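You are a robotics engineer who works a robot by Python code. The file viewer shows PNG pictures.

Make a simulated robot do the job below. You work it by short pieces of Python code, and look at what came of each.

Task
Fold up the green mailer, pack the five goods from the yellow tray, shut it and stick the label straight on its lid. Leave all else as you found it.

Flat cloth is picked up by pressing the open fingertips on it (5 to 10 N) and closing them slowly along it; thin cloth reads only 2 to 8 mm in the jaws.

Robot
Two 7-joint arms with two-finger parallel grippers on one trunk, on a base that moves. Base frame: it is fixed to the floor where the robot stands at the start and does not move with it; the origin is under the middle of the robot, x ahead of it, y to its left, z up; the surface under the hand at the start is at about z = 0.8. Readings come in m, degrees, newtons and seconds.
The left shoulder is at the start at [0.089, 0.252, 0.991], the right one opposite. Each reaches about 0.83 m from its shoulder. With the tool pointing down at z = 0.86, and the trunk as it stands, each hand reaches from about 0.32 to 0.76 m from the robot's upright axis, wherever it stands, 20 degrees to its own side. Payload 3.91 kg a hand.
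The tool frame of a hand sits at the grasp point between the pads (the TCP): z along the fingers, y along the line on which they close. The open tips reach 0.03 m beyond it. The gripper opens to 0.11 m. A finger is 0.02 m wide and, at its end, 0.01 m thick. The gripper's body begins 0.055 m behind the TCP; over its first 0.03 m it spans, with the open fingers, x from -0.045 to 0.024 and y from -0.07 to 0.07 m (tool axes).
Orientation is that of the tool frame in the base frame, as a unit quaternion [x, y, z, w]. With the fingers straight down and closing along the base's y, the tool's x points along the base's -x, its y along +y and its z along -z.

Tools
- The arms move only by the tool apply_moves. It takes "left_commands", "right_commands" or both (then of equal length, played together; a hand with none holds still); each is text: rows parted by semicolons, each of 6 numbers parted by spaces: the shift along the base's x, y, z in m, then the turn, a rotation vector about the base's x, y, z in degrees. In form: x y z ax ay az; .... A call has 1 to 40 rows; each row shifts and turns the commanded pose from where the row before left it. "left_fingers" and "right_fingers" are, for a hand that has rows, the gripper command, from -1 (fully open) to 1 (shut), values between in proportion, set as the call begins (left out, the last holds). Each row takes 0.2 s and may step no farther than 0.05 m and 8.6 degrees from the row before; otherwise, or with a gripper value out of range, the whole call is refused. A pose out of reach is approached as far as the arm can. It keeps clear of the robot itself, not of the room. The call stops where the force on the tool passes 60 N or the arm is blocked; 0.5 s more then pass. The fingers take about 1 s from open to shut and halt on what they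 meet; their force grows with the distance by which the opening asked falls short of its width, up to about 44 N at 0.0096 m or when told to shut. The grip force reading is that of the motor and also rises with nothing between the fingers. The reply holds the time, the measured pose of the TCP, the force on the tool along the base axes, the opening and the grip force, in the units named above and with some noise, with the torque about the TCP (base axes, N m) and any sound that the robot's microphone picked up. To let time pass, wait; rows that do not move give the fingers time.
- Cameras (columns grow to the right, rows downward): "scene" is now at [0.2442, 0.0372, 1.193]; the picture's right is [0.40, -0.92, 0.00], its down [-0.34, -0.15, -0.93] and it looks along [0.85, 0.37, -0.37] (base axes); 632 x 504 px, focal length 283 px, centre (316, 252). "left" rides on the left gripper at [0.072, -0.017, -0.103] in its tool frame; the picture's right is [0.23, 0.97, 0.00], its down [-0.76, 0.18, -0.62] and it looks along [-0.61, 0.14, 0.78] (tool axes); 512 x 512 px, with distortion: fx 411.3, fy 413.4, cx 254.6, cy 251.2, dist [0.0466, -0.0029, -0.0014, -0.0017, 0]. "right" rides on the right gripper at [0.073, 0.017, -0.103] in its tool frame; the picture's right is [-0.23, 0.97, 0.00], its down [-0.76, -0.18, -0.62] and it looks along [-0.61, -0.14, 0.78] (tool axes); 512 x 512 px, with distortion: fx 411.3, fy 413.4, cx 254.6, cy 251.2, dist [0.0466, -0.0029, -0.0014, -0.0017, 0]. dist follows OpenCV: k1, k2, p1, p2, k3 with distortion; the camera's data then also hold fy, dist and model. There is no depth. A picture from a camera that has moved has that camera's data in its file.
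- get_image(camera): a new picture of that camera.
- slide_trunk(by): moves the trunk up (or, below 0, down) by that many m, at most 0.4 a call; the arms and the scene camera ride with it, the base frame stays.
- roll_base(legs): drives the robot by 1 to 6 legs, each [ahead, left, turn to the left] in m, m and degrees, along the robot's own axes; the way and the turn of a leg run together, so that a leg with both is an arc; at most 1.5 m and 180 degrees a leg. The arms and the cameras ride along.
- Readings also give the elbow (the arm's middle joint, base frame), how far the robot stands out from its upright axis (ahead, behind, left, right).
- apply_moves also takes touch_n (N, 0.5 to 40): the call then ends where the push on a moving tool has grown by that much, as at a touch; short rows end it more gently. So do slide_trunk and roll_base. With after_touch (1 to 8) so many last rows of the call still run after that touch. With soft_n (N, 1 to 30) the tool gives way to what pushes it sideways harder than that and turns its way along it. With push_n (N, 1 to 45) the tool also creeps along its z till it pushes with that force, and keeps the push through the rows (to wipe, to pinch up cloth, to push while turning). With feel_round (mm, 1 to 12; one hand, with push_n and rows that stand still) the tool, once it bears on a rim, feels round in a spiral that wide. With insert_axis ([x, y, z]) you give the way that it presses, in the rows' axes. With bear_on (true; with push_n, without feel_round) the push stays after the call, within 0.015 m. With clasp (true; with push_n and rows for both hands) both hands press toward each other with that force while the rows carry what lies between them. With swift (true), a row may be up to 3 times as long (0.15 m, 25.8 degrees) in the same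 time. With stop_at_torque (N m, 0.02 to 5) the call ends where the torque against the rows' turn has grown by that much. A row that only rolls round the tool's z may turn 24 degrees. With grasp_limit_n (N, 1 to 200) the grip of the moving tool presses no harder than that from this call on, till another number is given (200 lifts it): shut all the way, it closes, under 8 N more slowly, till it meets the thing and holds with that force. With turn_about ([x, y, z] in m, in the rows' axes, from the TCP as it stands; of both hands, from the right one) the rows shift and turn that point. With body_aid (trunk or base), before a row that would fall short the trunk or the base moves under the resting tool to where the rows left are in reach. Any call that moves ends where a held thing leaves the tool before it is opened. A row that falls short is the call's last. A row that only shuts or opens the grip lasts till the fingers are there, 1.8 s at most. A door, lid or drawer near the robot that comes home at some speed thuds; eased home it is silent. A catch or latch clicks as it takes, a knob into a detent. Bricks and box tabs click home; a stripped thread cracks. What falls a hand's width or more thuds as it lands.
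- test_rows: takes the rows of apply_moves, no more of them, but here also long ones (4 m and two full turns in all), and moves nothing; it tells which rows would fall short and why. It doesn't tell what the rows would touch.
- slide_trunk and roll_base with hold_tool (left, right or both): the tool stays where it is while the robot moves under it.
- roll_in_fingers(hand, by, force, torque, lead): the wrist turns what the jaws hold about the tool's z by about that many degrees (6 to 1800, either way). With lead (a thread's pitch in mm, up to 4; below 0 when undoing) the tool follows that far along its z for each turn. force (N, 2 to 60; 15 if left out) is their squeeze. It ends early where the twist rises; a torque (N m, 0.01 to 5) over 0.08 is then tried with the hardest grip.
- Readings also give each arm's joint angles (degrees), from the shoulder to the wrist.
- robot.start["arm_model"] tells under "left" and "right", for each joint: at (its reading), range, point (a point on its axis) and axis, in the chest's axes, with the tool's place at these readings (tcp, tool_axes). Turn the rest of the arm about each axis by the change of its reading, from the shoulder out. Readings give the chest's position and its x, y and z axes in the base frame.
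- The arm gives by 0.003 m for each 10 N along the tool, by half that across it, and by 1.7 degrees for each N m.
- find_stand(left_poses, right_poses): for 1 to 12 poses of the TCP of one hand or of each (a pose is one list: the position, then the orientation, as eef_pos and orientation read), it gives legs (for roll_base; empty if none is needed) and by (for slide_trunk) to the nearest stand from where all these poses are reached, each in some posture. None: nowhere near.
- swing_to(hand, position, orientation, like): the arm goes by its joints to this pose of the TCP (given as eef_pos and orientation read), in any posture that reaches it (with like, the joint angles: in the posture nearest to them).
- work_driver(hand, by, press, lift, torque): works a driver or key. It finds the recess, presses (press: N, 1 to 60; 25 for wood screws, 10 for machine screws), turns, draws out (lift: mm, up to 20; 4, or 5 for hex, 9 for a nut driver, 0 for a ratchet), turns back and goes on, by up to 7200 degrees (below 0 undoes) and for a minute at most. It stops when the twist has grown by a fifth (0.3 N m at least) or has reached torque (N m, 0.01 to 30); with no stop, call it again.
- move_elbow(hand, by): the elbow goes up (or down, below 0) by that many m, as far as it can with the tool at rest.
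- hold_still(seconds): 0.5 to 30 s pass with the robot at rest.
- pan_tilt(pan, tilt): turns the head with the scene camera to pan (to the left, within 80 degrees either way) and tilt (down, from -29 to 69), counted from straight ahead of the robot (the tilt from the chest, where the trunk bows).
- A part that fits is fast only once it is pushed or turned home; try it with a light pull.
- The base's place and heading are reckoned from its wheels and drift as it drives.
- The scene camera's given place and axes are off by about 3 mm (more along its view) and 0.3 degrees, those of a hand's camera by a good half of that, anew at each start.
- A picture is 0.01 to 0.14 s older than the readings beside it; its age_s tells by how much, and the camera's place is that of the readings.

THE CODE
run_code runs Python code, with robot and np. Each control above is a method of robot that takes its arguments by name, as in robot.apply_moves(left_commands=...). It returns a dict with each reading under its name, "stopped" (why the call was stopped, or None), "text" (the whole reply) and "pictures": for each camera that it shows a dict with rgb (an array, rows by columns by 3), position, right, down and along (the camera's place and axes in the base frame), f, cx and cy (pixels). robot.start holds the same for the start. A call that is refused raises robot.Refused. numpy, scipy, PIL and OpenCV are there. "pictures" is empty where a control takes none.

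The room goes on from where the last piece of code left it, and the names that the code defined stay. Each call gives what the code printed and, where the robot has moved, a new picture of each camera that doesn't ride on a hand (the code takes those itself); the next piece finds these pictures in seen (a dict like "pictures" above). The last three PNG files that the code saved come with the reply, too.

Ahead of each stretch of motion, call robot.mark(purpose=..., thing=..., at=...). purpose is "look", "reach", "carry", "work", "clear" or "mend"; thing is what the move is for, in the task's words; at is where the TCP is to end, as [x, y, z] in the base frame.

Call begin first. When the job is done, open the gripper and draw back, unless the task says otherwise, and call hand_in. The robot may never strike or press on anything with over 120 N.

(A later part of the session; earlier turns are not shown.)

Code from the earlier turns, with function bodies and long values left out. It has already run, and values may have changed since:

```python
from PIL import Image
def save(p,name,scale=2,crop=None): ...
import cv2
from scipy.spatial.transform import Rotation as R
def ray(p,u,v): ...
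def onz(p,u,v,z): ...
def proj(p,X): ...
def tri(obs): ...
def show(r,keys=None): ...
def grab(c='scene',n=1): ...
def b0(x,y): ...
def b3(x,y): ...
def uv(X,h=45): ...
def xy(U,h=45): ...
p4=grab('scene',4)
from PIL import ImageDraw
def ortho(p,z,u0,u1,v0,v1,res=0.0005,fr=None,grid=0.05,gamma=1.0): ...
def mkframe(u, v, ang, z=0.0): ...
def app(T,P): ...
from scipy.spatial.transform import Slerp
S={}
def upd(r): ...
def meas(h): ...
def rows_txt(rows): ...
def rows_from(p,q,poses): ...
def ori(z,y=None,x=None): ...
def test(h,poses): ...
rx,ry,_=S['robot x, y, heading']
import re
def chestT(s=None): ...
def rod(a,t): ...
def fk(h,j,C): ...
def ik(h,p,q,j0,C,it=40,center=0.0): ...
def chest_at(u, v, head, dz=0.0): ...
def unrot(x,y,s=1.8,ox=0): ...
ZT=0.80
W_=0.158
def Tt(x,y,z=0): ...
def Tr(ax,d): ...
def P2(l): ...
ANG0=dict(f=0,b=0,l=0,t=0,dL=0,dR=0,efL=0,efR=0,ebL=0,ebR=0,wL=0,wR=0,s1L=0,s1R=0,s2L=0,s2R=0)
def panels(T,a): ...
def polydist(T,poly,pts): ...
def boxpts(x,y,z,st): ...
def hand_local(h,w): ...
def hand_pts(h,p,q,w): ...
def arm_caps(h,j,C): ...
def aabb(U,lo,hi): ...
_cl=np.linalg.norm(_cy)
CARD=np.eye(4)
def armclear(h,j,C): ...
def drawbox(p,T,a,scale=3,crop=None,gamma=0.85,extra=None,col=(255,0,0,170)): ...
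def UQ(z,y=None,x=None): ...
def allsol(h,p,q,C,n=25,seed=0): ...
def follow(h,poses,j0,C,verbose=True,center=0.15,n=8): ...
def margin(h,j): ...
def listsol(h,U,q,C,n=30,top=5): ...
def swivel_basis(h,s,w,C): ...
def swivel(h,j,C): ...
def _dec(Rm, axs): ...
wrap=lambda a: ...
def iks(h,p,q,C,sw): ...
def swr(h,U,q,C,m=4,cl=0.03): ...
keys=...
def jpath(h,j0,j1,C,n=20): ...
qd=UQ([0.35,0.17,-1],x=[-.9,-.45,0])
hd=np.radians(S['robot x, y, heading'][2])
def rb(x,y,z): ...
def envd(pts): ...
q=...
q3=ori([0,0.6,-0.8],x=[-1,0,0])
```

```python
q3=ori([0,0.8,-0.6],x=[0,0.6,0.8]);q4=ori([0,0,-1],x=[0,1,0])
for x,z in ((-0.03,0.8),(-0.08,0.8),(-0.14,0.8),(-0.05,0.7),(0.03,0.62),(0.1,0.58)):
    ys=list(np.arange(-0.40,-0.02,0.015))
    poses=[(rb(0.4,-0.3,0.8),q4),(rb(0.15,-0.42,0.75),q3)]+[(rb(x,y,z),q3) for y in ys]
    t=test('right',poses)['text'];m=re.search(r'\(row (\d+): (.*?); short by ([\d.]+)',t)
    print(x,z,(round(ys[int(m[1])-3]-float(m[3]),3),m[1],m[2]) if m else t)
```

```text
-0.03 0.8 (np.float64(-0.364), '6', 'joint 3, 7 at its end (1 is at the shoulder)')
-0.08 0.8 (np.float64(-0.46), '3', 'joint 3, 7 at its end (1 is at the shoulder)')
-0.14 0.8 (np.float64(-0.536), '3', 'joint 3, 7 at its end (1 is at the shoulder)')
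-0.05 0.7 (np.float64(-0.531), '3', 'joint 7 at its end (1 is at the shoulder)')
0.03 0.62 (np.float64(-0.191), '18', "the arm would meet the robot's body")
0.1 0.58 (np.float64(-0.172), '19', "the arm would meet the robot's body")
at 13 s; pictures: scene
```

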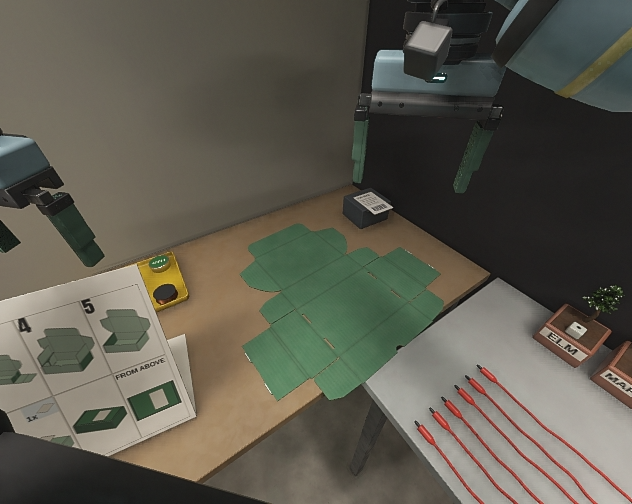

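```python
def leg_to(u,v,head):
    x,y,h0=S['robot x, y, heading'];d=xy([u,v,0])[:2]-[x,y];th=np.radians(head-h0);a=np.radians(h0)+th/2
    k=1 if abs(th)<1e-6 else (th/2)/np.sin(th/2)
    return [float(k*(d[0]*np.cos(a)+d[1]*np.sin(a))),float(k*(-d[0]*np.sin(a)+d[1]*np.cos(a))),float(head-h0)]
lg=leg_to(0.168,0.612,19.5);print(lg)
robot.mark(purpose="reach",thing="green mailer",at=list(xy([0.40,1.05,1.237])))
r=upd(robot.roll_base(legs=[lg]));show(r)
r=upd(robot.pan_tilt(pan=-2,tilt=42))
print(uv([*S['robot x, y, heading'][:2],0]))
p5=grab('scene',4);l5=grab('left',2);r5=grab('right',2)
drawbox(p5,mkframe(0.496,1.000,3.7,ZT),{},3,(100,150,560,450)).save('a.png')
save(np.hstack([l5['rgb'][::-1,::-1],r5['rgb'][::-1,::-1]]),'b.png',1.5,(0,150,1024,512))
```

```text
[0.03945708881876307, -0.10975317845055785, 21.2]
stopped None
t 15.3
left_eef_pos [0.7444, 0.7835, 1.1825]
left_orientation [-0.173, 0.985, 0.0, 0.0]
left_contact_force [0.5, 0.0, 0.3]
left_gripper_width 0.1099
left_elbow [0.4448, 0.8568, 1.3396]
left_joint angles [15.9, 114.9, 25.7, 120.8, -58.5, 93.2, -141.5]
right_eef_pos [1.0275, 0.4575, 1.2376]
right_orientation [-0.174, 0.985, 0.0, 0.001]
right_contact_force [-0.7, 0.2, 0.1]
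right_gripper_width 0.1101
right_elbow [0.9848, 0.1798, 1.2926]
right_joint angles [127.2, 7.8, -71.2, 70.7, -80.6, 114.6, -112.3]
trunk travel left (down, up) [-0.449, 0.065]
robot x, y, heading [0.554, 0.3135, 20.0]
stands out [0.546, 0.28, 0.628, 0.345]
chest position [0.5776, 0.3209, 1.1988]
chest axes [[0.879, 0.3189, -0.3545], [-0.3409, 0.9401, 0.0004], [0.3334, 0.1206, 0.935]]
[0.1703 0.6133 0.    ]
at 16 s; pictures: scene, a.png, b.png
```

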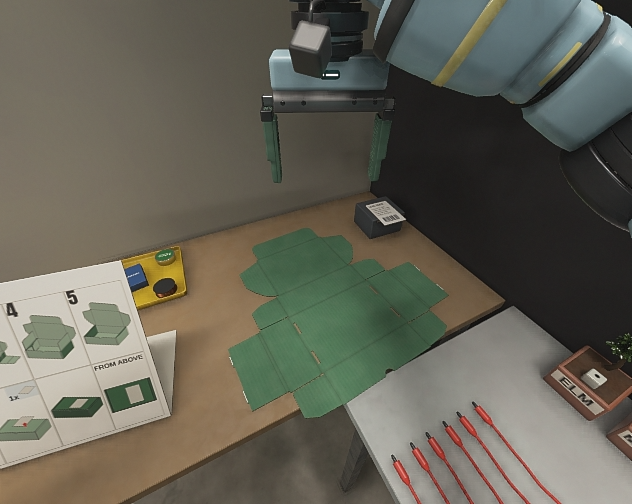

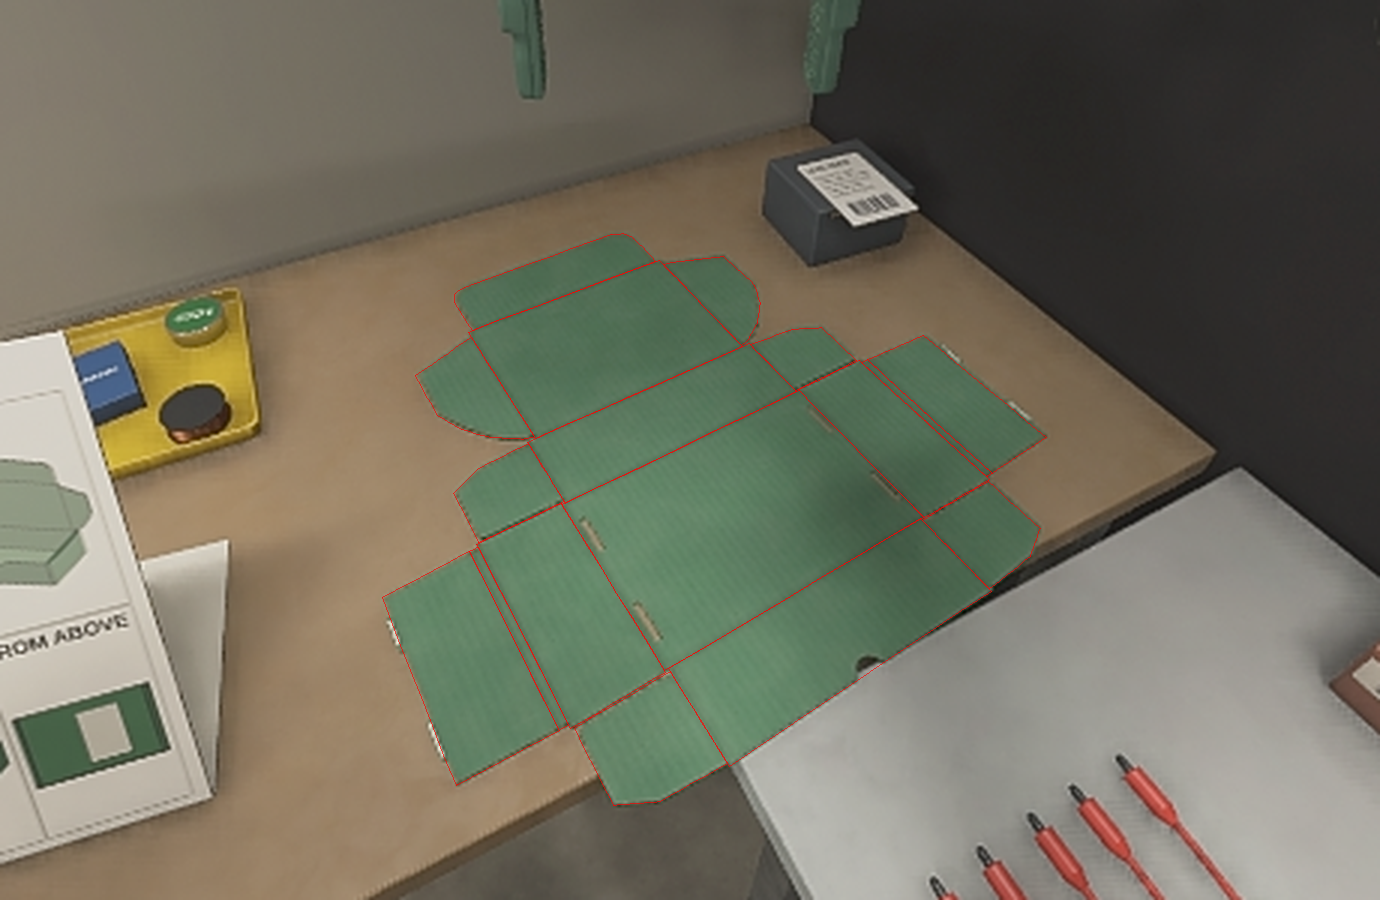

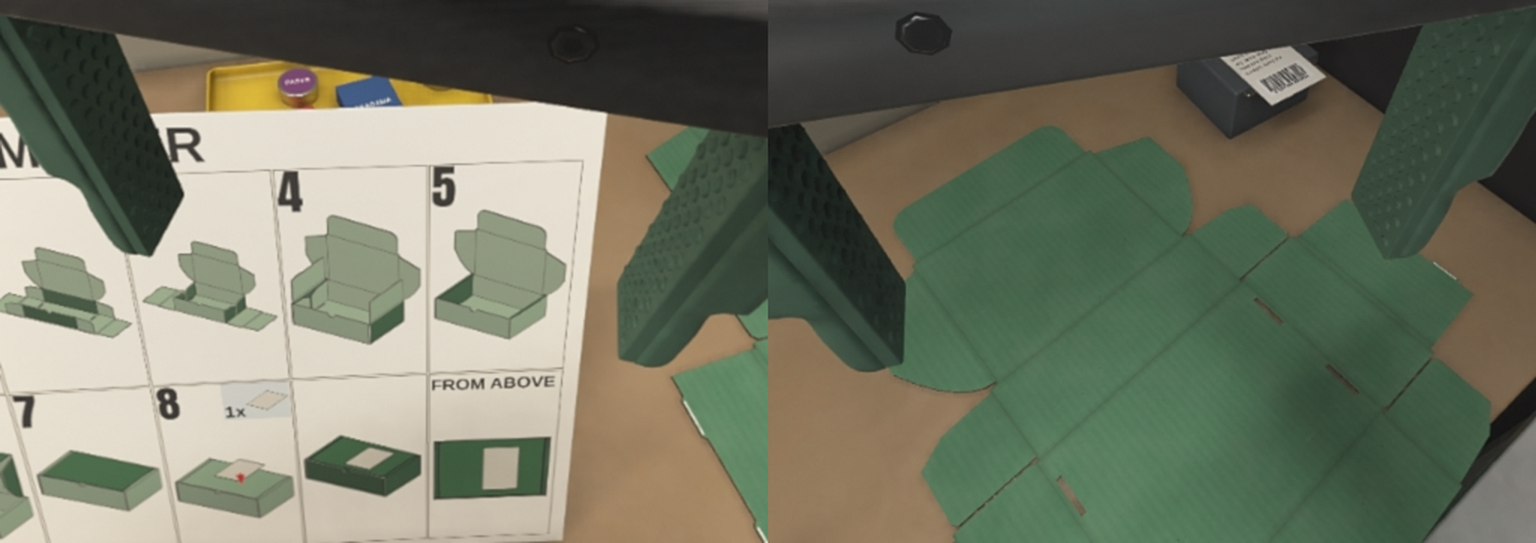

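```python
from scipy.interpolate import CubicSpline, PchipInterpolator
from scipy.spatial.transform import RotationSpline
CMD={h:meas(h) for h in('left','right')}
def resync(h=None):
    for k in([h] if h else('left','right')): CMD[k]=meas(k)
def path(start,way,v=0.035,w=7.5,n=None,ease=True,lin=False):
    """smooth poses from start through way; v m/row, w deg/row"""
    ps=np.array([start[0]]+[x[0] for x in way]);qs=R.concatenate([start[1]]+[x[1] for x in way])
    d=np.array([max(np.linalg.norm(ps[i+1]-ps[i])/v,np.degrees((qs[i+1]*qs[i].inv()).magnitude())/w,1e-3) for i in range(len(way))]);t=np.r_[0,np.cumsum(d)]
    if lin or len(way)==1:
        fp=lambda s:np.stack([np.interp(s,t,ps[:,k]) for k in range(3)],-1);fq=Slerp(t,qs)
    else:
        fp=PchipInterpolator(t,ps);rv=(qs*qs[0].inv()).as_rotvec()
        if np.linalg.norm(rv,axis=1).max()<2.4:
            fr=PchipInterpolator(t,rv);fq=lambda s:R.from_rotvec(fr(s))*qs[0]
        else: fq=Slerp(t,qs)
    N=n or max(1,int(np.ceil(t[-1]))+(2 if ease and t[-1]>2 else 0))
    while True:
        wgt=np.ones(N)
        if ease and N>=5: wgt[0]=.5;wgt[-1]=.35;wgt[-2]=.75
        s=np.minimum(np.cumsum(wgt)/wgt.sum()*t[-1],t[-1]);P=fp(s);Q=fq(s);out=[(P[i],Q[i]) for i in range(N)]
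        rw=np.array(rows_from(*start,out))
        if np.linalg.norm(rw[:,:3],axis=1).max()<0.0495 and np.linalg.norm(rw[:,3:],axis=1).max()<8.5: return out
        N+=1
def brief(r):
    s='t=%.1f stopped=%s'%(r['t'],r['stopped'])
    for h in('left','right'):
        p,q=meas(h);j=np.array(S[h+'_joint angles']);C=chestT()
        s+='\n %s %s dcmd %s %.1fdeg F(uv) %s T(uv) %s w %.4f ff %.1f | j %s sw %.0f %s'%(h[0],uv(p).round(4),(uv(p-CMD[h][0])*1000).round(1),np.degrees((q*CMD[h][1].inv()).magnitude()),uv(S[h+'_contact_force']).round(1),uv(S[h+'_ft_torque']).round(2),S[h+'_gripper_width'],S[h+'_finger_force'],j.round(0),swivel(h,j,C),'%s %.3f'%armclear(h,j,C))
    known=('t','left_','right_','trunk travel','robot x','stands out','chest ','head pan')
    ex=[l for l in r['text'].split('\n') if not(l.startswith(known[1:]) or l.startswith('t:'))]
    print(s+('\n EXTRA: '+' | '.join(ex) if ex else '')+' chest z %.3f'%S['chest position'][2])
def fing(w): return float(np.clip(1-w/0.055,-1,1))
def run(L=None,Rr=None,lf=None,rf=None,quiet=False,**kw):
    n=max(len(L or []),len(Rr or []));a={}
    for h,P,f in(('left',L,lf),('right',Rr,rf)):
        if P is None and f is not None: P=[CMD[h]]*n
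        if P is None: continue
        P=list(P)+[P[-1]]*(n-len(P));a[h+'_commands']=rows_txt(rows_from(*CMD[h],P));a[h+'_last']=P[-1]
        if f is not None: a[h+'_fingers']=f
    last={h:a.pop(h+'_last') for h in('left','right') if h+'_last' in a}
    r=upd(robot.apply_moves(**a,**kw))
    for h in last: CMD[h]=last[h]
    if not quiet or r['stopped']: brief(r)
    if r['stopped'] or any(k in kw for k in('push_n','soft_n')):
        for h in last: resync(h)
    return r
def tst(L=None,Rr=None):
    n=max(len(L or []),len(Rr or []));a={}
    for h,P in(('left',L),('right',Rr)):
        if P is not None: P=list(P)+[P[-1]]*(n-len(P));a[h+'_commands']=rows_txt(rows_from(*CMD[h],P))
    return robot.test_rows(**a)['text']
def swpath(h,poses,C=None,step=2):
    C=chestT() if C is None else C
    for p,q in list(poses)[::-1][::step][::-1]: print('  ',h[0],swr(h,uv(p),q,C),uv(p).round(3))
def BP(T,P,z,y=None,x=None):
    Rm=T[:3,:3];return app(T,P),ori(Rm@np.array(z,float),None if y is None else Rm@np.array(y,float),None if x is None else Rm@np.array(x,float))
def cs(d): return np.cos(np.radians(d)),np.sin(np.radians(d))
TB0=mkframe(0.496,1.000,3.7,ZT);TB1=mkframe(0.424,0.985,3.7,ZT)
def frontgrip(T,a,X=-0.088,d=0.065,dz=0.001):
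    c,s=cs(a);return BP(T,[X,-d*c,d*s+dz],[0,c,-s],x=[-1,0,0])
pp,pq=frontgrip(TB1,30)
Rw=[(xy([.37,1.0,1.05]),frontgrip(TB1,65)[1]),(pp+xy([0,-0.022,0.075]),pq)]
PR=path(CMD['right'],Rw);print(len(PR),tst(Rr=PR));swpath('right',PR)
c,s=cs(25)
Lpin=lambda T,h=0.0:BP(T,[-0.05,0.215,0.0314+0.002+h],[s,0,-c],x=[-1,0,0])
C=chestT()
for P in(Lpin(TB0,.28),Lpin(TB0,.1),Lpin(TB0),Lpin(TB1)): swpath('left',[P])
for U in([.36,1.14,1.15],[.36,1.14,1.10],[.4,1.18,1.05]):
  for sw in(20,35):
    for j in iks('left',xy(U),Lpin(TB0)[1],C,sw):
        if j[5]>0: cl,P=jpath('left',S['left_joint angles'],j,C);print(U,sw,j.round(0),cl,P[10].round(2))
```

```text
20 right hand would fall short: row 18, 19, 20 (row 18: joint 5 at its end (1 is at the shoulder); short by 0.014 m and 3.0 degrees; another posture of the arm reaches the last pose; with body_aid the robot looks for a place from which the rows are in reach)
   r ..........|#|######.... [0.402 1.049 1.218]
   r .........#|#|######.... [0.399 1.045 1.19 ]
   r .........#|#|######.... [0.393 1.037 1.159]
   r ........##|#|######.... [0.387 1.027 1.126]
   r .......###|#|######.... [0.379 1.015 1.092]
   r .......###|#|######.... [0.371 1.002 1.056]
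   r ......####|#|#######... [0.363 0.984 1.018]
   r kkkkk#####|#|######.... [0.355 0.956 0.977]
   r ..........|.|.......... [0.345 0.921 0.933]
   r kkkkkk##..|.|###....... [0.34  0.901 0.909]
   l .#########|#|#####..... [0.432 1.211 1.113]
   l ##########|#|#####..... [0.432 1.211 0.933]
   l ##########|#|#####..... [0.432 1.211 0.833]
   l ###ccccccc|c|cccc...... [0.36  1.196 0.833]
[0.36, 1.14, 1.15] 35 [ 147.   21. -122.   86.  -49.   53.  168.] ('hand-card', np.float64(0.007)) [0.12 1.15 1.11]
[0.36, 1.14, 1.1] 35 [ 143.   21. -124.   89.  -54.   48.  170.] ('hand-card', np.float64(0.0)) [0.12 1.15 1.09]
[0.4, 1.18, 1.05] 20 [ 125.   17. -109.   73.  -67.   56.  169.] ('hand-card', np.float64(0.0)) [0.09 1.19 1.04]
[0.4, 1.18, 1.05] 35 [ 133.   14. -124.   73.  -52.   48.  163.] ('hand-card', np.float64(0.0)) [0.13 1.17 1.05]
at 16 s; pictures: scene
```

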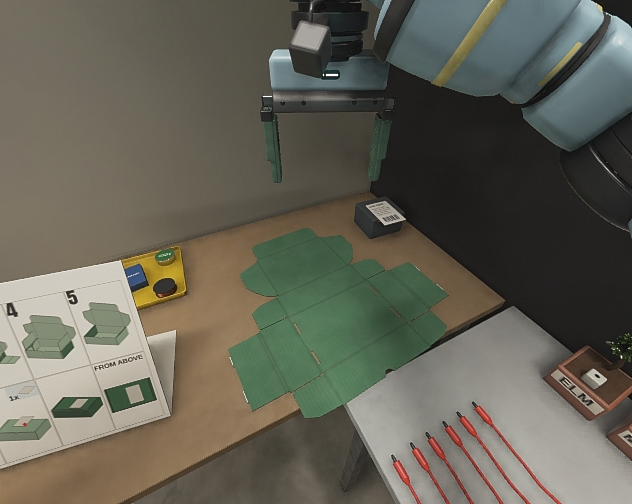

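```python
def jt(h,P,sws=(-20,0,20,35),C=None):
    C=chestT() if C is None else C
    print(h,uv(P[0]).round(3),'z',uv(P[1].apply([0,0,1])).round(2),'x',uv(P[1].apply([1,0,0])).round(2))
    for sw in sws:
        for j in iks(h,*P,C,sw): print('     sw',sw,j.round(0),armclear(h,j,C)[0],armclear(h,j,C)[1])
for a in(30,50,90,115): jt('right',frontgrip(TB1,a),sws=(-30,-10,10,25))
jt('right',BP(mkframe(.4,1.0,-30,ZT),[.25,.05,.03],[-.7,0,-.7],x=[0,-1,0]),sws=(0,20))
jt('right',BP(mkframe(.4,1.0,-30,ZT),[.12,.08,.06],[0,0,-1],x=[0,-1,0]),sws=(0,20))
jt('left',Lpin(TB1),sws=(20,35,45))
jt('left',BP(mkframe(.4,1.0,-30,ZT),[-.05,0,.06],[0,0,-1],x=[-1,0,0]),sws=(0,20))
jt('left',BP(mkframe(.44,.97,15,ZT),[-.25,.02,.03],[.7,0,-.7],x=[0,-1,0]),sws=(0,20))
jt('left',BP(mkframe(.44,.97,15,ZT),[-.12,.08,.06],[0,0,-1],x=[0,-1,0]),sws=(0,20))
```

```text
right [0.34  0.923 0.834] z [-0.06  0.86 -0.5 ] x [-1.   -0.06  0.  ]
     sw -30 [ 58.  33. -95. 126. 156.  70. -12.] kables 0.047
     sw -30 [ 58.  33. -95. 126. -24. -70. 168.] kables 0.047
     sw -10 [  77.   28. -116.  126.  159.   77.    6.] bons 0.056
     sw 10 [  93.   19. -132.  126.  164.   83.   23.] kables 0.064
     sw 10 [  93.   19. -132.  126.  -16.  -83. -157.] kables 0.064
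     sw 25 [ 102.    9. -142.  126.  -12.  -86. -143.] kables 0.064
right [0.339 0.938 0.851] z [-0.04  0.64 -0.77] x [-1.   -0.06  0.  ]
     sw -30 [ 64.  28. -86. 127.  10. -81. 155.] bons 0.075
     sw 10 [ 101.   19. -122.  127. -163.   72.   12.] bons 0.114
     sw 10 [ 101.   19. -122.  127.   17.  -72. -168.] bons 0.114
     sw 25 [ 111.   12. -132.  127. -162.   68.   25.] kables 0.129
     sw 25 [ 111.   12. -132.  127.   18.  -68. -155.] kables 0.129
right [0.336 0.979 0.866] z [-0.  0. -1.] x [-1.   -0.06  0.  ]
     sw -30 [  77.   11.  -75.   99. -122.  101.  -39.] kables 0.122
     sw -30 [  77.   11.  -75.   99.   58. -101.  141.] kables 0.122
     sw -10 [  91.   13.  -92.   99. -110.   87.  -32.] bons 0.127
     sw -10 [ 91.  13. -92.  99.  70. -87. 148.] bons 0.127
     sw 10 [ 106.   11. -108.   99.  -98.   72.  -28.] bons 0.173
     sw 10 [ 106.   11. -108.   99.   82.  -72.  152.] bons 0.173
     sw 25 [ 116.    6. -120.   99.  -89.   60.  -28.] wood 0.201
     sw 25 [ 116.    6. -120.   99.   91.  -60.  152.] wood 0.201
right [0.334 1.007 0.86 ] z [ 0.03 -0.42 -0.91] x [-1.   -0.06  0.  ]
     sw -30 [  81.   -3.  -74.   65. -109.  112.  -52.] kables 0.147
     sw -30 [  81.   -3.  -74.   65.   71. -112.  128.] kables 0.147
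     sw -10 [ 92.  -1. -91.  65. -91. 101. -50.] wood 0.177
     sw -10 [  92.   -1.  -91.   65.   89. -101.  130.] wood 0.177
     sw 10 [ 102.   -3. -107.   65.  -75.   90.  -51.] wood 0.177
     sw 10 [ 102.   -3. -107.   65.  105.  -90.  129.] wood 0.177
     sw 25 [ 109.   -6. -120.   65.  -62.   83.  -54.] wood 0.177
     sw 25 [ 109.   -6. -120.   65.  118.  -83.  126.] wood 0.177
right [0.642 0.918 0.83 ] z [-0.61  0.35 -0.71] x [-0.5  -0.87  0.  ]
     sw 0 [ 68.  60. -70.  86. 118. -56.   8.] bons -0.047
     sw 20 [  95.   60. -108.   86.  140.  -45.   -4.] bons -0.045
right [0.544 1.009 0.86 ] z [ 0.  0. -1.] x [-0.5  -0.87  0.  ]
     sw 0 [  96.   33.  -93.   88. -102.   79. -118.] bons 0.078
     sw 0 [ 96.  33. -93.  88.  78. -79.  62.] bons 0.078
     sw 20 [ 111.   29. -116.   88.  -89.   64. -116.] bons 0.137
     sw 20 [ 111.   29. -116.   88.   91.  -64.   64.] bons 0.137
left [0.36  1.196 0.833] z [ 0.42  0.03 -0.91] x [-0.9  -0.06 -0.42]
     sw 20 [ 104.   18. -115.   66.  -76.   39.  161.] card 0.009
     sw 20 [ 104.   18. -115.   66.  104.  -39.  -19.] card 0.009
     sw 35 [ 111.   14. -129.   66.  -59.   31.  156.] card 0.021
     sw 35 [ 111.   14. -129.   66.  121.  -31.  -24.] card 0.021
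     sw 45 [ 115.   10. -139.   66.  -45.   27.  148.] card 0.029
     sw 45 [ 115.   10. -139.   66.  135.  -27.  -32.] card 0.029
left [0.357 1.025 0.86 ] z [ 0.  0. -1.] x [-0.87  0.5   0.  ]
     sw 0 [  98.   12.  -99.   89. -102.   79.  164.] card 0.079
     sw 0 [ 98.  12. -99.  89.  78. -79. -16.] card 0.079
     sw 20 [ 111.    8. -116.   89.  -89.   64.  166.] card 0.113
     sw 20 [ 111.    8. -116.   89.   91.  -64.  -14.] card 0.113
left [0.193 0.925 0.83 ] z [ 0.68  0.18 -0.71] x [ 0.26 -0.97  0.  ]
     sw 0 [  73.   55. -109.  139.   -3.  -49.  153.] wood 0.12
left [0.303 1.016 0.86 ] z [ 0.  0. -1.] x [ 0.26 -0.97  0.  ]
     sw 0 [  98.   21.  -99.  102. -105.   79.  -57.] card 0.077
     sw 0 [ 98.  21. -99. 102.  75. -79. 123.] card 0.077
     sw 20 [ 113.   17. -117.  102.  -94.   63.  -54.] card 0.1
     sw 20 [ 113.   17. -117.  102.   86.  -63.  126.] card 0.1
at 16 s; pictures: none, as the robot has not moved
```

```python
from scipy.spatial import cKDTree
def getj(h,P,sw,C=None,br=-1):
    C=chestT() if C is None else C
    for d in(0,5,-5,10,-10,20,-20,30,-30):
        so=[j for j in iks(h,*P,C,sw+d) if j[5]*br>0 and j[1]<100]
        if so: return so[0]
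def body_set(h,P,w,sw,C=None):
    C=chestT() if C is None else C
    j=getj(h,P,sw,C);hp=np.vstack(list(hand_pts(h,*P,w).values()))
    if j is None: return hp,np.zeros(len(hp)),None
    c,rr=arm_caps(h,j,C);return np.r_[hp,c],np.r_[np.zeros(len(hp)),rr],j
def pair(PL,PR,wl=0.03,wr=0.0,sl=25,sr=10,C=None):
    a,ra,jl=body_set('left',PL,wl,sl,C);b,rb_,jr=body_set('right',PR,wr,sr,C)
    na=(ra==0).sum();nb=(rb_==0).sum();d=[cKDTree(a[:na]).query(b[:nb])[0].min()]
    if jl is not None: d.append((cKDTree(b[:nb]).query(a[na:])[0]-ra[na:]).min())
    if jr is not None: d.append((cKDTree(a[:na]).query(b[nb:])[0]-rb_[nb:]).min())
    if jl is not None and jr is not None: d.append((np.linalg.norm(a[na:,None]-b[None,nb:],axis=-1)-ra[na:,None]-rb_[None,nb:]).min())
    return round(float(min(d)),3),jl is not None,jr is not None
def boxclear(h,P,w,T,a,lim=0.015,skip=()):
    o=[];hp=hand_pts(h,*P,w)
    for n,(Tp,poly) in panels(T,a).items():
        for k,v in hp.items():
            d=polydist(Tp,poly,v).min()
            if d<lim and (n not in skip or k not in('fp','fm')): o.append('%s-%s %.0f'%(k,n,d*1000))
    for k,v in hp.items():
        for n,d in envd(v).items():
            if d.min()<lim: o.append('%s-%s %.0f'%(k,n,d.min()*1000))
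    return o
def frontgrip(T,a,X=-0.088,d=0.065,dz=0.001):
    c,s=cs(a);return BP(T,[X,-d*c,d*s+dz],[0,c,-s],x=[1,0,0])
def lifted(T,th): return T@Tt(0,W_)@Tr('x',-th)@Tt(0,-W_)
def Lpin(T,h=0.0,X=-0.03,Y=0.197,tl=15):
    c,s=cs(tl);return BP(T,[X,Y,0.03*c+0.01*s+0.002+h],[s,0,-c],x=[-1,0,0])
for P in(Lpin(TB0,.1),Lpin(TB0),Lpin(TB1)): swpath('left',[P]);jt('left',P,sws=(25,))
for th,f in((0,30),(20,30),(30,30),(40,30),(45,30),(50,30)):
    Tl=lifted(TB1,th);P=frontgrip(Tl,f);print(th,f,pair(Lpin(TB1),P),boxclear('left',Lpin(TB1),0.035,Tl,dict(b=th,f=f),skip=('back','lid')),getj('right',P,15).round(0))
print(boxclear('right',frontgrip(TB1,30),0.085,TB1,{},0.03))
for U,a in(([.34,.93,1.0],50),([.34,.90,.93],30),([.34,.95,1.05],60)):
    q=frontgrip(TB1,a)[1];j=getj('right',(xy(U),q),15)
    if j is not None: cl,P=jpath('right',S['right_joint angles'],j,C);print('R',U,j.round(0),cl,P[::4].round(2).tolist())
for U in([.25,1.0,1.2],[.33,1.08,1.2],[.40,1.15,1.18]):
    j=getj('left',(xy(U),Lpin(TB0)[1]),25)
    if j is not None: cl,P=jpath('left',S['left_joint angles'],j,C);print('L',U,j.round(0),cl,P[::4].round(2).tolist())
```

```text
l .#########|#|#####..... [0.453 1.195 0.934]
left [0.453 1.195 0.934] z [ 0.26  0.02 -0.97] x [-0.96 -0.06 -0.26]
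     sw 25 [ 112.   -4. -116.   39.  -62.   61.  156.] card 0.134
     sw 25 [ 112.   -4. -116.   39.  118.  -61.  -24.] card 0.134
   l ..........|.|.......... [0.453 1.195 0.834]
left [0.453 1.195 0.834] z [ 0.26  0.02 -0.97] x [-0.96 -0.06 -0.26]
   l ##########|#|#####..... [0.381 1.18  0.834]
left [0.381 1.18  0.834] z [ 0.26  0.02 -0.97] x [-0.96 -0.06 -0.26]
     sw 25 [ 107.    9. -119.   60.  -73.   48.  165.] card 0.052
     sw 25 [ 107.    9. -119.   60.  107.  -48.  -15.] card 0.052
0 30 (0.169, True, True) ['fm-base 12', 'fp-wood 2', 'fm-wood 2'] [  96.   16. -136.  126.  -15.  -84.   28.]
20 30 (0.134, True, True) ['fm-base 12', 'fp-wood 2', 'fm-wood 2'] [ 110.   19. -120.  131.   27.  -72.   13.]
30 30 (0.093, True, True) ['fm-base 12', 'fp-wood 2', 'fm-wood 2'] [ 116.   18. -112.  125.   49.  -68.    1.]
40 30 (0.051, True, True) ['fm-base 12', 'fp-wood 2', 'fm-wood 2'] [ 119.   16. -107.  115.   71.  -67.  -14.]
45 30 (0.031, True, True) ['fm-base 12', 'fp-wood 2', 'fm-wood 2'] [ 120.   14. -105.  108.   80.  -69.  -21.]
50 30 (0.012, True, True) ['fm-base 12', 'fp-wood 2', 'fm-wood 2'] [ 120.   11. -104.  101.   88.  -72.  -28.]
['fp-front 5', 'fp-efL 21', 'fp-wood 21', 'body-grey 19', 'body-kables 30', 'cam-kables 27']
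R [0.34, 0.93, 1.0] [ 121.   22. -109.  140.   43.  -76.   10.] ('hand-grey', np.float64(0.143)) [[0.4, 1.05, 1.24], [0.26, 1.03, 1.21], [0.17, 0.99, 1.23], [0.16, 1.01, 1.22], [0.22, 1.01, 1.13], [0.34, 0.93, 1.0]]
R [0.34, 0.9, 0.93] [ 106.   18. -130.  143.   -5.  -92.   24.] ('hand-grey', np.float64(0.074)) [[0.4, 1.05, 1.24], [0.27, 1.06, 1.16], [0.17, 1.02, 1.12], [0.16, 1.0, 1.08], [0.22, 0.98, 1.01], [0.34, 0.9, 0.93]]
R [0.34, 0.95, 1.05] [ 127.   23. -100.  131.   68.  -73.   -4.] ('wall', np.float64(0.176)) [[0.4, 1.05, 1.24], [0.25, 1.02, 1.24], [0.17, 0.99, 1.3], [0.17, 1.03, 1.3], [0.23, 1.05, 1.19], [0.34, 0.95, 1.05]]
L [0.25, 1.0, 1.2] [ 157.   36. -107.  116.  124.  -70.   13.] ('hand-card', np.float64(0.154)) [[-0.03, 1.08, 1.18], [0.06, 1.06, 1.26], [0.09, 1.11, 1.38], [0.19, 1.17, 1.39], [0.3, 1.1, 1.29], [0.25, 1.0, 1.2]]
L [0.33, 1.08, 1.2] [ 148.   23. -107.   91.  123.  -74.    1.] ('card', np.float64(0.128)) [[-0.03, 1.08, 1.18], [0.05, 1.09, 1.26], [0.07, 1.2, 1.36], [0.19, 1.28, 1.33], [0.35, 1.2, 1.25], [0.33, 1.08, 1.2]]
L [0.4, 1.15, 1.18] [ 139.   10. -108.   63.  123.  -77.  -12.] ('card', np.float64(0.058)) [[-0.03, 1.08, 1.18], [0.04, 1.13, 1.26], [0.04, 1.28, 1.31], [0.19, 1.38, 1.24], [0.38, 1.29, 1.17], [0.4, 1.15, 1.18]]
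at 16 s; pictures: none, as the robot has not moved
```

```python
def swing(h,P,sw,br=-1):
    j=getj(h,P,sw,br=br);cl,PP=jpath(h,S[h+'_joint angles'],j,chestT());print('swing',h,j.round(0),cl)
    r=upd(robot.swing_to(hand=h,position=[float(x) for x in P[0]],orientation=[float(x) for x in P[1].as_quat()],like=[float(x) for x in j]))
    CMD[h]=P;brief(r);resync(h);return r
TB1=mkframe(0.430,0.985,3.7,ZT)
for P in(Lpin(TB0,X=-0.045,tl=22),Lpin(TB1,X=-0.045,tl=15)): swpath('left',[P]);jt('left',P,sws=(25,))
PRa=(xy([.345,.935,.97]),frontgrip(TB1,58)[1])
robot.mark(purpose="reach",thing="green mailer: front wall",at=list(PRa[0]))
r=swing('right',PRa,10)
PLa=(xy([.33,1.08,1.19]),Lpin(TB0,tl=22)[1])
robot.mark(purpose="reach",thing="green mailer",at=list(PLa[0]))
r=swing('left',PLa,25)
```

```text
l ##########|#|#####..... [0.438 1.194 0.834]
left [0.438 1.194 0.834] z [ 0.37  0.02 -0.93] x [-0.93 -0.06 -0.37]
     sw 25 [ 103.    0. -119.   42.  -62.   45.  152.] card 0.083
     sw 25 [ 103.    0. -119.   42.  118.  -45.  -28.] card 0.083
   l #######ccc|c|#####..... [0.372 1.179 0.834]
left [0.372 1.179 0.834] z [ 0.26  0.02 -0.97] x [-0.96 -0.06 -0.26]
     sw 25 [ 107.   11. -119.   62.  -74.   47.  166.] card 0.045
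     sw 25 [ 107.   11. -119.   62.  106.  -47.  -14.] card 0.045
swing right [ 115.   23. -106.  135.   49.  -75.    1.] ('hand-grey', np.float64(0.116))
t=22.1 stopped=None
 l [-0.0281  1.0804  1.1823] dcmd [-0.1  0.1 -0.1] 0.1deg F(uv) [-0.4  0.7 -0.5] T(uv) [-0.    0.01  0.  ] w 0.1099 ff 0.1 | j [  16.  115.   26.  121.  -58.   93. -142.] sw 12 card 0.293
 r [0.3457 0.9344 0.9704] dcmd [ 0.7 -0.6  0.4] 0.0deg F(uv) [ 0.3 -0.3 -0.2] T(uv) [-0.06 -0.01  0.03] w 0.1101 ff 0.1 | j [ 113.   24. -104.  135.   49.  -77.   -0.] sw 8 bons 0.157 chest z 1.198
swing left [ 149.   27. -109.   98.  122.  -64.    2.] ('card', np.float64(0.134))
t=27.7 stopped=None
 l [0.3306 1.0807 1.1892] dcmd [ 0.6  0.7 -0.8] 0.4deg F(uv) [-0.1  0.3 -0.3] T(uv) [-0.01 -0.01 -0.02] w 0.1099 ff 0.0 | j [ 147.   28. -108.   97.  121.  -65.    2.] sw 24 card 0.268
 r [0.3456 0.9338 0.9692] dcmd [-0.1 -0.6 -1.2] 0.0deg F(uv) [0.2 0.5 0.3] T(uv) [-0.01  0.01  0.03] w 0.1101 ff 0.1 | j [ 113.   24. -105.  135.   48.  -76.    0.] sw 8 bons 0.161 chest z 1.200
at 28 s; pictures: scene
```

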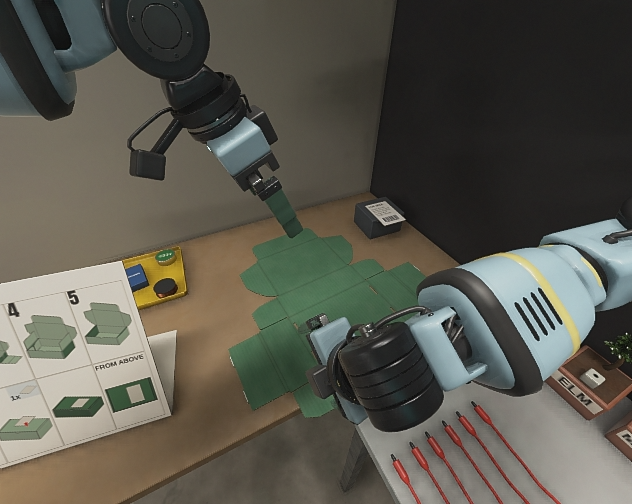

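```python
def back(P,d): return (P[0]-P[1].apply([0,0,d]),P[1])
def up(P,d): return (P[0]+np.array([0,0,d]),P[1])
PLh=Lpin(TB0,h=0.012,X=-0.045,tl=22)
PRg=frontgrip(TB1,35)
wl=[(xy([.405,1.16,1.0]),PLh[1]),PLh]
wr=[(xy([.345,.905,.905]),frontgrip(TB1,46)[1]),back(PRg,0.055)]
PL=path(CMD['left'],wl);PR=path(CMD['right'],wr,n=len(PL))
t=tst(PL,PR);print(len(PL),t);swpath('right',PR,step=3)
if t.startswith('every'):
    robot.mark(purpose="reach",thing="green mailer",at=list(PLh[0]))
    r=run(PL,PR,lf=fing(0.035))
    l6=grab('left');r6=grab('right')
    im=Image.new('RGB',(1536,768));im.paste(drawbox(l6,TB0,{},1.5),(0,0));im.paste(drawbox(r6,TB0,{},1.5),(768,0));im.save('a.png')
```

```text
13 every row is in reach
   r .....#####|#|#######... [0.345 0.932 0.965]
   r kkkkk#####|#|######.... [0.345 0.92  0.934]
   r kkkkkk####|#|####...... [0.345 0.906 0.907]
   r kkkkkk####|#|###....... [0.347 0.892 0.884]
   r kkkkkk####|#|##........ [0.349 0.881 0.87 ]
t=30.7 stopped=None
 l [0.4381 1.1943 0.8465] dcmd [-0.3  0.6  0.9] 0.3deg F(uv) [ 0.2  0.1 -0.5] T(uv) [ 0.03 -0.03 -0.02] w 0.0353 ff 0.0 | j [ 104.    2. -115.   46.  112.  -46.  -24.] sw 21 card 0.080
 r [0.349  0.8823 0.8694] dcmd [ 0.5  1.1 -0.4] 0.3deg F(uv) [-1.1  0.1  0.3] T(uv) [-0.01 -0.   -0.02] w 0.1101 ff 0.1 | j [  92.   26. -127.  138.  -12.  -86.   15.] sw 3 bons 0.068
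 EXTRA: left joints allow a turn about the tool's z of: [150.0, -210.0] | right joints allow a turn about the tool's z of: [250.0, -210.0] chest z 1.198
at 31 s; pictures: scene, a.png
```

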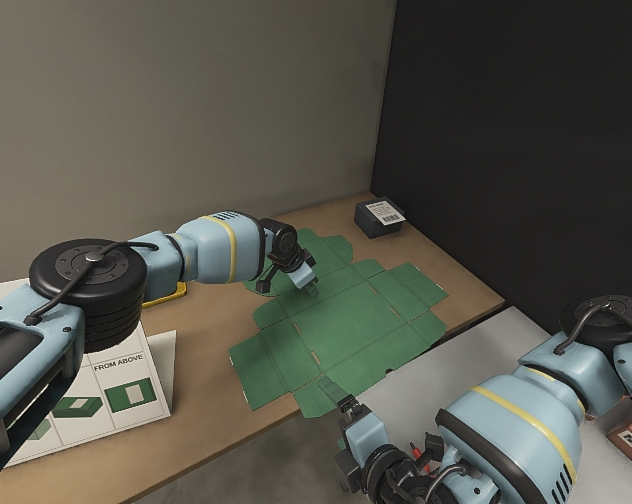

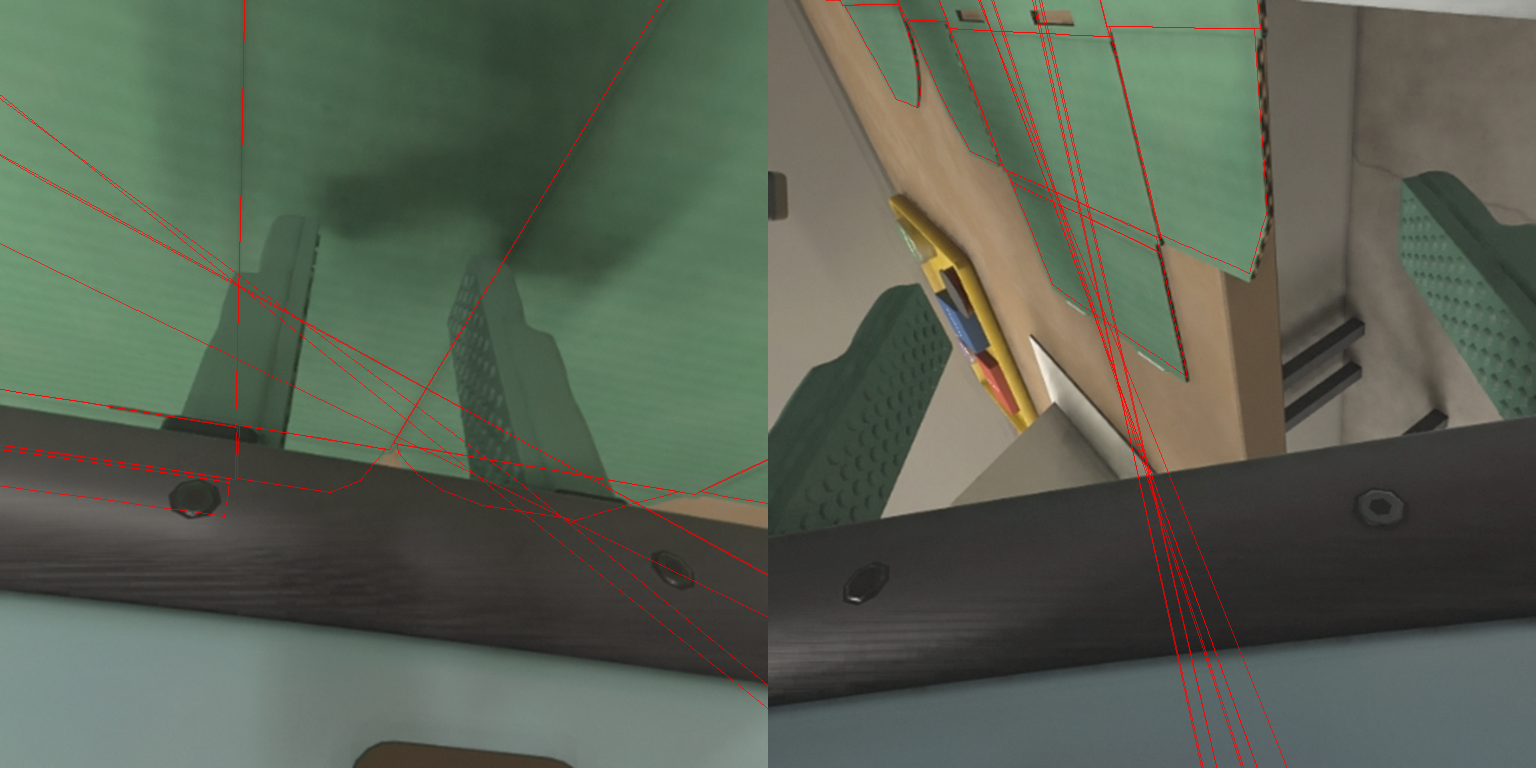

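```python
def drawbox(p,T,a,scale=3,crop=None,gamma=0.85,extra=None,col=(255,0,0,170),rot=False):
    im=Image.fromarray((255*(p['rgb']/255.)**gamma).astype(np.uint8));x0=y0=0
    if crop: im=im.crop(crop);x0,y0=crop[:2]
    im=im.resize((int(im.width*scale),int(im.height*scale)),Image.LANCZOS);d=ImageDraw.Draw(im,'RGBA')
    polys=[app(Tp,poly) for Tp,poly in panels(T,a).values()] if T is not None else []
    for P in polys+(extra or []):
        for i in range(len(P)):
            seg=np.linspace(P[i],P[(i+1)%len(P)],24);dv=seg-p['position'];seg=seg[(dv@p['along'])/np.linalg.norm(dv,axis=1)>0.5]
            if len(seg)>1: d.line([tuple(x) for x in ((proj(p,seg)-[x0,y0])*scale)],fill=col,width=1)
    return im
def views(T=None,a={},name='a.png',crop=(120,130,520,460),sc=2.5,hands=('left','right'),extra=None):
    global V
    V={c:grab(c,2) for c in('scene',)+tuple(hands)}
    s=drawbox(V['scene'],T,a,sc,crop,extra=extra);hs=[drawbox(V[h],T,a,1.2,(0,0,512,345),extra=extra) for h in hands]
    im=Image.new('RGB',(s.width+(614 if hs else 0),max(s.height,414*len(hs))));im.paste(s,(0,0))
    for i,x in enumerate(hs): im.paste(x,(s.width,414*i))
    im.save(name)
def descend(P,d,st=0.003): return [up(P,-x) for x in np.arange(st,d+1e-6,st)]
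robot.mark(purpose="reach",thing="green mailer",at=list(up(PLh,-0.012)[0]))
r=run(L=descend(CMD['left'],0.021),touch_n=2.5)
p,q=meas('left');tip=p+q.apply([0.01,0,0.03]);print('tip',uv(tip))
```

```text
t=32.4 stopped=stopped in row 6 (left hand): the force on the tool changed by as much as was asked; the commanded pose now lies on the row's line, as far along as the tool got
 l [0.439  1.1935 0.8347] dcmd [ 0.7 -0.2 10.1] 0.3deg F(uv) [ 0.3 -0.1  0.8] T(uv) [ 0.02 -0.02  0.01] w 0.0353 ff 0.8 | j [ 102.    1. -114.   43.  112.  -46.  -25.] sw 20 card 0.081
 r [0.349  0.8823 0.8693] dcmd [ 0.4  1.  -0.5] 0.3deg F(uv) [ 0.1  0.6 -0.5] T(uv) [-0.01 -0.02 -0.02] w 0.1101 ff 0.0 | j [  92.   26. -127.  138.  -12.  -86.   15.] sw 3 bons 0.069
 EXTRA: left joints allow a turn about the tool's z of: [150.0, -210.0] | stopped in row 6 (left hand): the force on the tool changed by as much as was asked; the commanded pose now lies on the row's line, as far along as the tool got chest z 1.198
tip [0.4411 1.1937 0.8031]
at 32 s; pictures: scene
```

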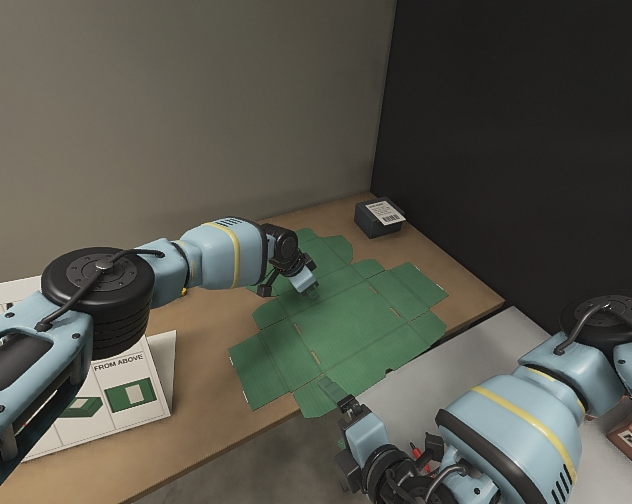

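```python
ZT=0.8015;ZB=0.8023
TB0=mkframe(0.496,1.000,3.7,ZB);TB1=mkframe(0.430,0.985,3.7,ZB)
def tipto(tip,q,loc=(0.01,0,0.03)): return (np.array(tip)-q.apply(loc),q)
Pe=tipto(tip+TB1[:3,3]-TB0[:3,3],Lpin(TB1,tl=15)[1])
robot.mark(purpose="work",thing="green mailer: slide it to the free edge",at=list(Pe[0]))
r=run(L=path(CMD['left'],[Pe],n=8),push_n=6)
views(TB1,{},hands=('right',))
```

```text
t=34.4 stopped=None
 l [0.3811 1.1787 0.8336] dcmd [ 4.1 -0.2 -1.1] 0.7deg F(uv) [ 4.7  0.4 10.2] T(uv) [-0.05 -0.12  0.06] w 0.0349 ff 0.1 | j [ 107.   10. -119.   60.  106.  -47.  -15.] sw 24 card 0.050
 r [0.3489 0.8819 0.8692] dcmd [ 0.4  0.7 -0.6] 0.3deg F(uv) [ 1.1 -0.8 -0.4] T(uv) [-0.01 -0.01  0.03] w 0.1101 ff 0.1 | j [  92.   26. -127.  138.  -12.  -86.   15.] sw 3 bons 0.068
 EXTRA: left joints allow a turn about the tool's z of: [150.0, -200.0] chest z 1.198
at 34 s; pictures: scene, a.png
```

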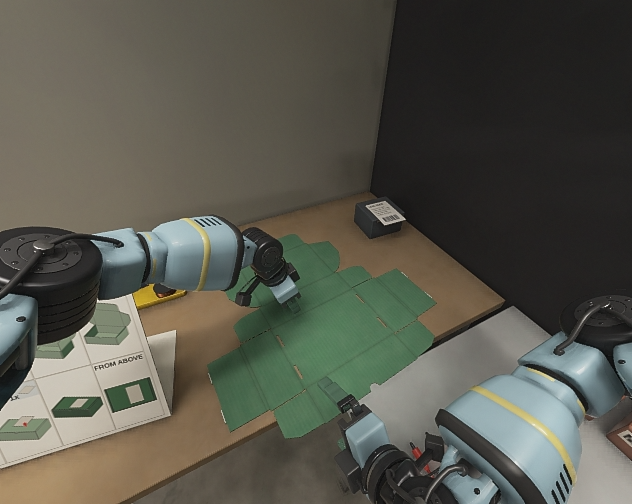

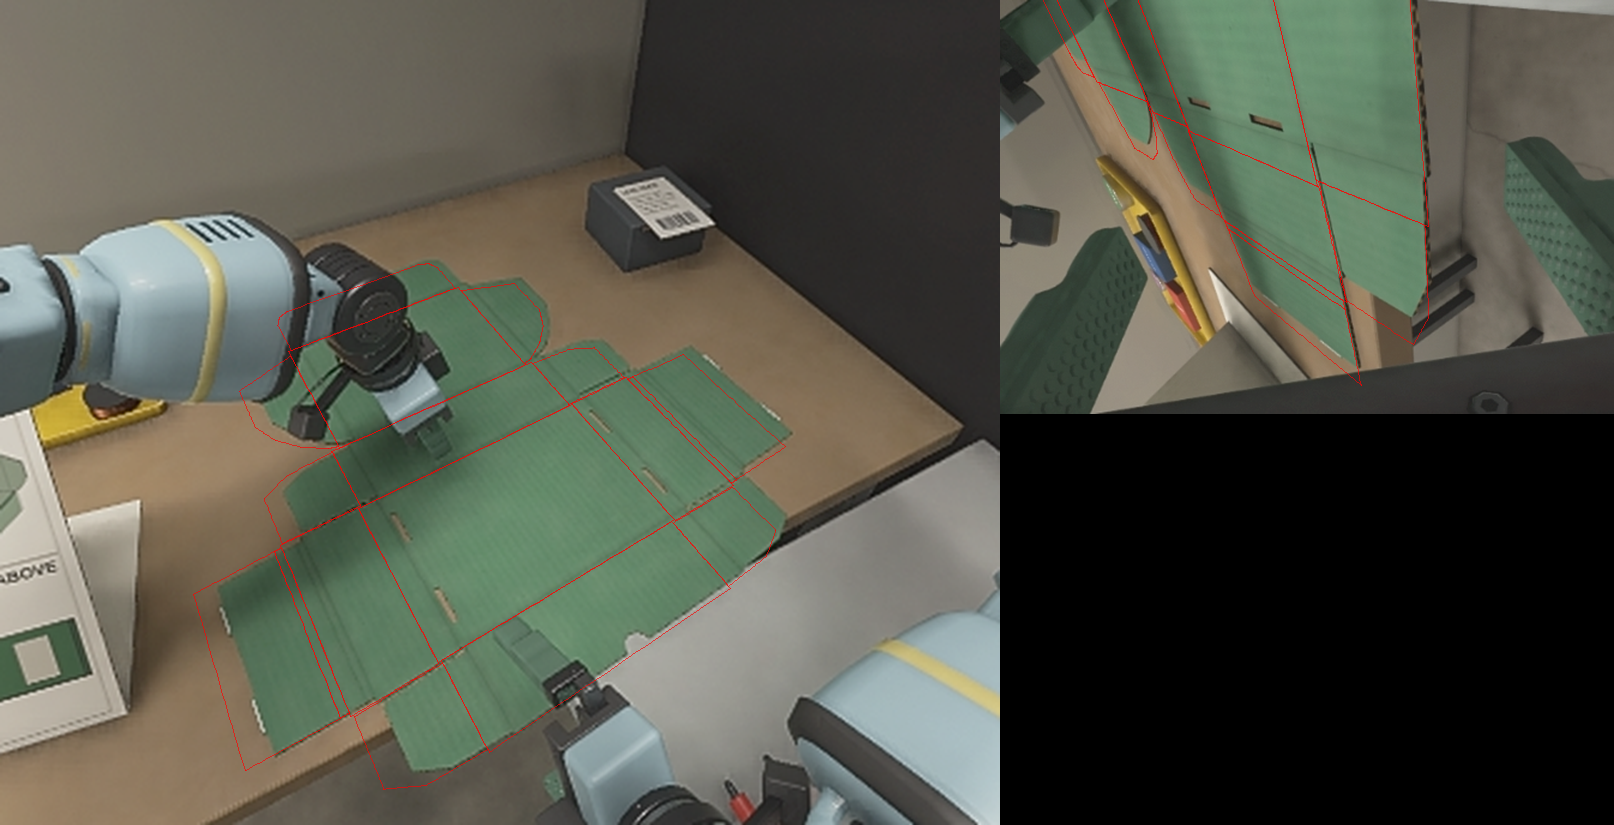

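```python
from scipy.optimize import least_squares
from scipy.ndimage import map_coordinates, gaussian_filter
def edge_dt(p,S_=3,lo=14,hi=30):
    im=cv2.resize(p['rgb'],None,fx=S_,fy=S_,interpolation=cv2.INTER_CUBIC);im=cv2.GaussianBlur((255*(im/255.)**0.7).astype(np.uint8),(0,0),2.0)
    e=cv2.Canny(im,lo,hi,L2gradient=True)>0
    g=(im[...,1].astype(int)-im[...,0]>12)&(im[...,1].astype(int)-im[...,2]>6);g=cv2.dilate(g.astype(np.uint8),np.ones((9,9),np.uint8))>0
    e&=g
    return cv2.distanceTransform((~e).astype(np.uint8),cv2.DIST_L2,5)/S_,e
def model_edges(T,a,names=None,st=0.008):
    out=[];own=[]
    for n,(Tp,poly) in panels(T,a).items():
        if names and n not in names: continue
        for i in range(len(poly)):
            A0,B0=poly[i],poly[(i+1)%len(poly)];k=max(1,int(round(np.linalg.norm(B0-A0)/st)));t=(np.arange(k)+.5)/k
            out.append(app(Tp,A0+(B0-A0)*t[:,None]));own+=[n]*k
    return np.vstack(out),np.array(own)
def visible(p,P,own,T,a):
    o=np.array(p['position']);vis=np.ones(len(P),bool)
    for n,(Tp,poly) in panels(T,a).items():
        nz=Tp[:3,2];den=(P-o)@nz;t=((Tp[:3,3]-o)@nz)/np.where(np.abs(den)<1e-9,1e-9,den);Hh=o+(P-o)*t[:,None]
        vis&=~((t>0)&((1-t)*np.linalg.norm(P-o,axis=1)>0.004)&(polydist(Tp,poly,Hh)<1e-5)&(own!=n))
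    C=chestT()
    for h in('left','right'):
        c,rr=arm_caps(h,S[h+'_joint angles'],C);hp=np.vstack(list(hand_pts(h,*meas(h),S[h+'_gripper_width']).values()))[::2]
        keep=np.linalg.norm(hp-o,axis=1)>0.045;hp=hp[keep]
        if np.linalg.norm(meas(h)[0]-o)<0.15: c=c[:0];rr=rr[:0]
        c=np.r_[c,hp];rr=np.r_[rr,np.full(len(hp),0.007)];D=P-o;Ln=np.linalg.norm(D,axis=1);D=D/Ln[:,None];s=(c-o)@D.T
        d2=((c-o)**2).sum(1)[:,None]-s**2;vis&=~((d2<rr[:,None]**2)&(s>0)&(s<Ln[None])).any(0)
    dv=P-o;vis&=(dv@p['along'])/np.linalg.norm(dv,axis=1)>0.6;x=proj(p,P);hh,ww=p['rgb'].shape[:2]
    return vis&(x[:,0]>3)&(x[:,0]<ww-3)&(x[:,1]>3)&(x[:,1]<hh-3)
def mkT(g): return mkframe(g['u'],g['v'],g['ang'],ZB+g.get('z',0))@Tt(0,W_)@Tr('x',-g.get('th',0))@Tt(0,-W_)@Tr('y',g.get('ro',0))
def angs(g): return {k:v for k,v in g.items() if k in ANG0}
def fit(ps,g,free,names=None,scales=(4,2,0.8),verbose=True):
    g=dict(g);dts=[edge_dt(p)[0] for p in ps];sc=np.array([0.001 if k in'uvz' else 1.0 for k in free])
    for fs in scales:
        P,own=model_edges(mkT(g),angs(g),names);vs=[visible(p,P,own,mkT(g),angs(g)) for p in ps];x0=np.array([g.get(k,0) for k in free])
        def res(x):
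            gg={**g,**dict(zip(free,x0+x*sc))};P,_=model_edges(mkT(gg),angs(gg),names);o=[]
            for p,dt,v in zip(ps,dts,vs):
                if v.sum()==0: continue
                px=proj(p,P[v])*3-0.5;o.append(map_coordinates(dt,[px[:,1],px[:,0]],order=1,mode='nearest'))
            return np.concatenate(o+[x*0.01])
        def jac(x):
            return np.stack([(res(x+0.3*e)-res(x-0.3*e))/0.6 for e in np.eye(len(x))],1)
        s=least_squares(res,np.zeros(len(free)),jac=jac,loss='cauchy',f_scale=fs,max_nfev=25);g.update(zip(free,x0+s.x*sc))
    if verbose: print({k:round(float(g[k]),4 if k in'uvz' else 1) for k in free},'med',np.median(s.fun).round(2),'inl',(s.fun<1).mean().round(2),len(s.fun))
    return g
G=dict(u=0.443,v=0.988,ang=3.7)
gs=fit([V['scene']],G,['u','v','ang']);gr=fit([V['right']],gs,['u','v','ang']);G=fit([V['scene'],V['right']],gs,['u','v','ang'])
TB1=mkT(G);views(TB1,{},hands=('right',))
print('L tip in box',app(np.linalg.inv(TB1),meas('left')[0]+meas('left')[1].apply([0.01,0,0.03])))
```

```text
{'u': 0.4506, 'v': 0.9888, 'ang': 4.8} med 2.92 inl 0.4 788
{'u': 0.4512, 'v': 0.9874, 'ang': 4.8} med 4.57 inl 0.32 363
{'u': 0.4509, 'v': 0.9881, 'ang': 4.9} med 3.62 inl 0.36 1148
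L tip in box [-0.0549  0.1959 -0.0003]
at 34 s; pictures: a.png
```

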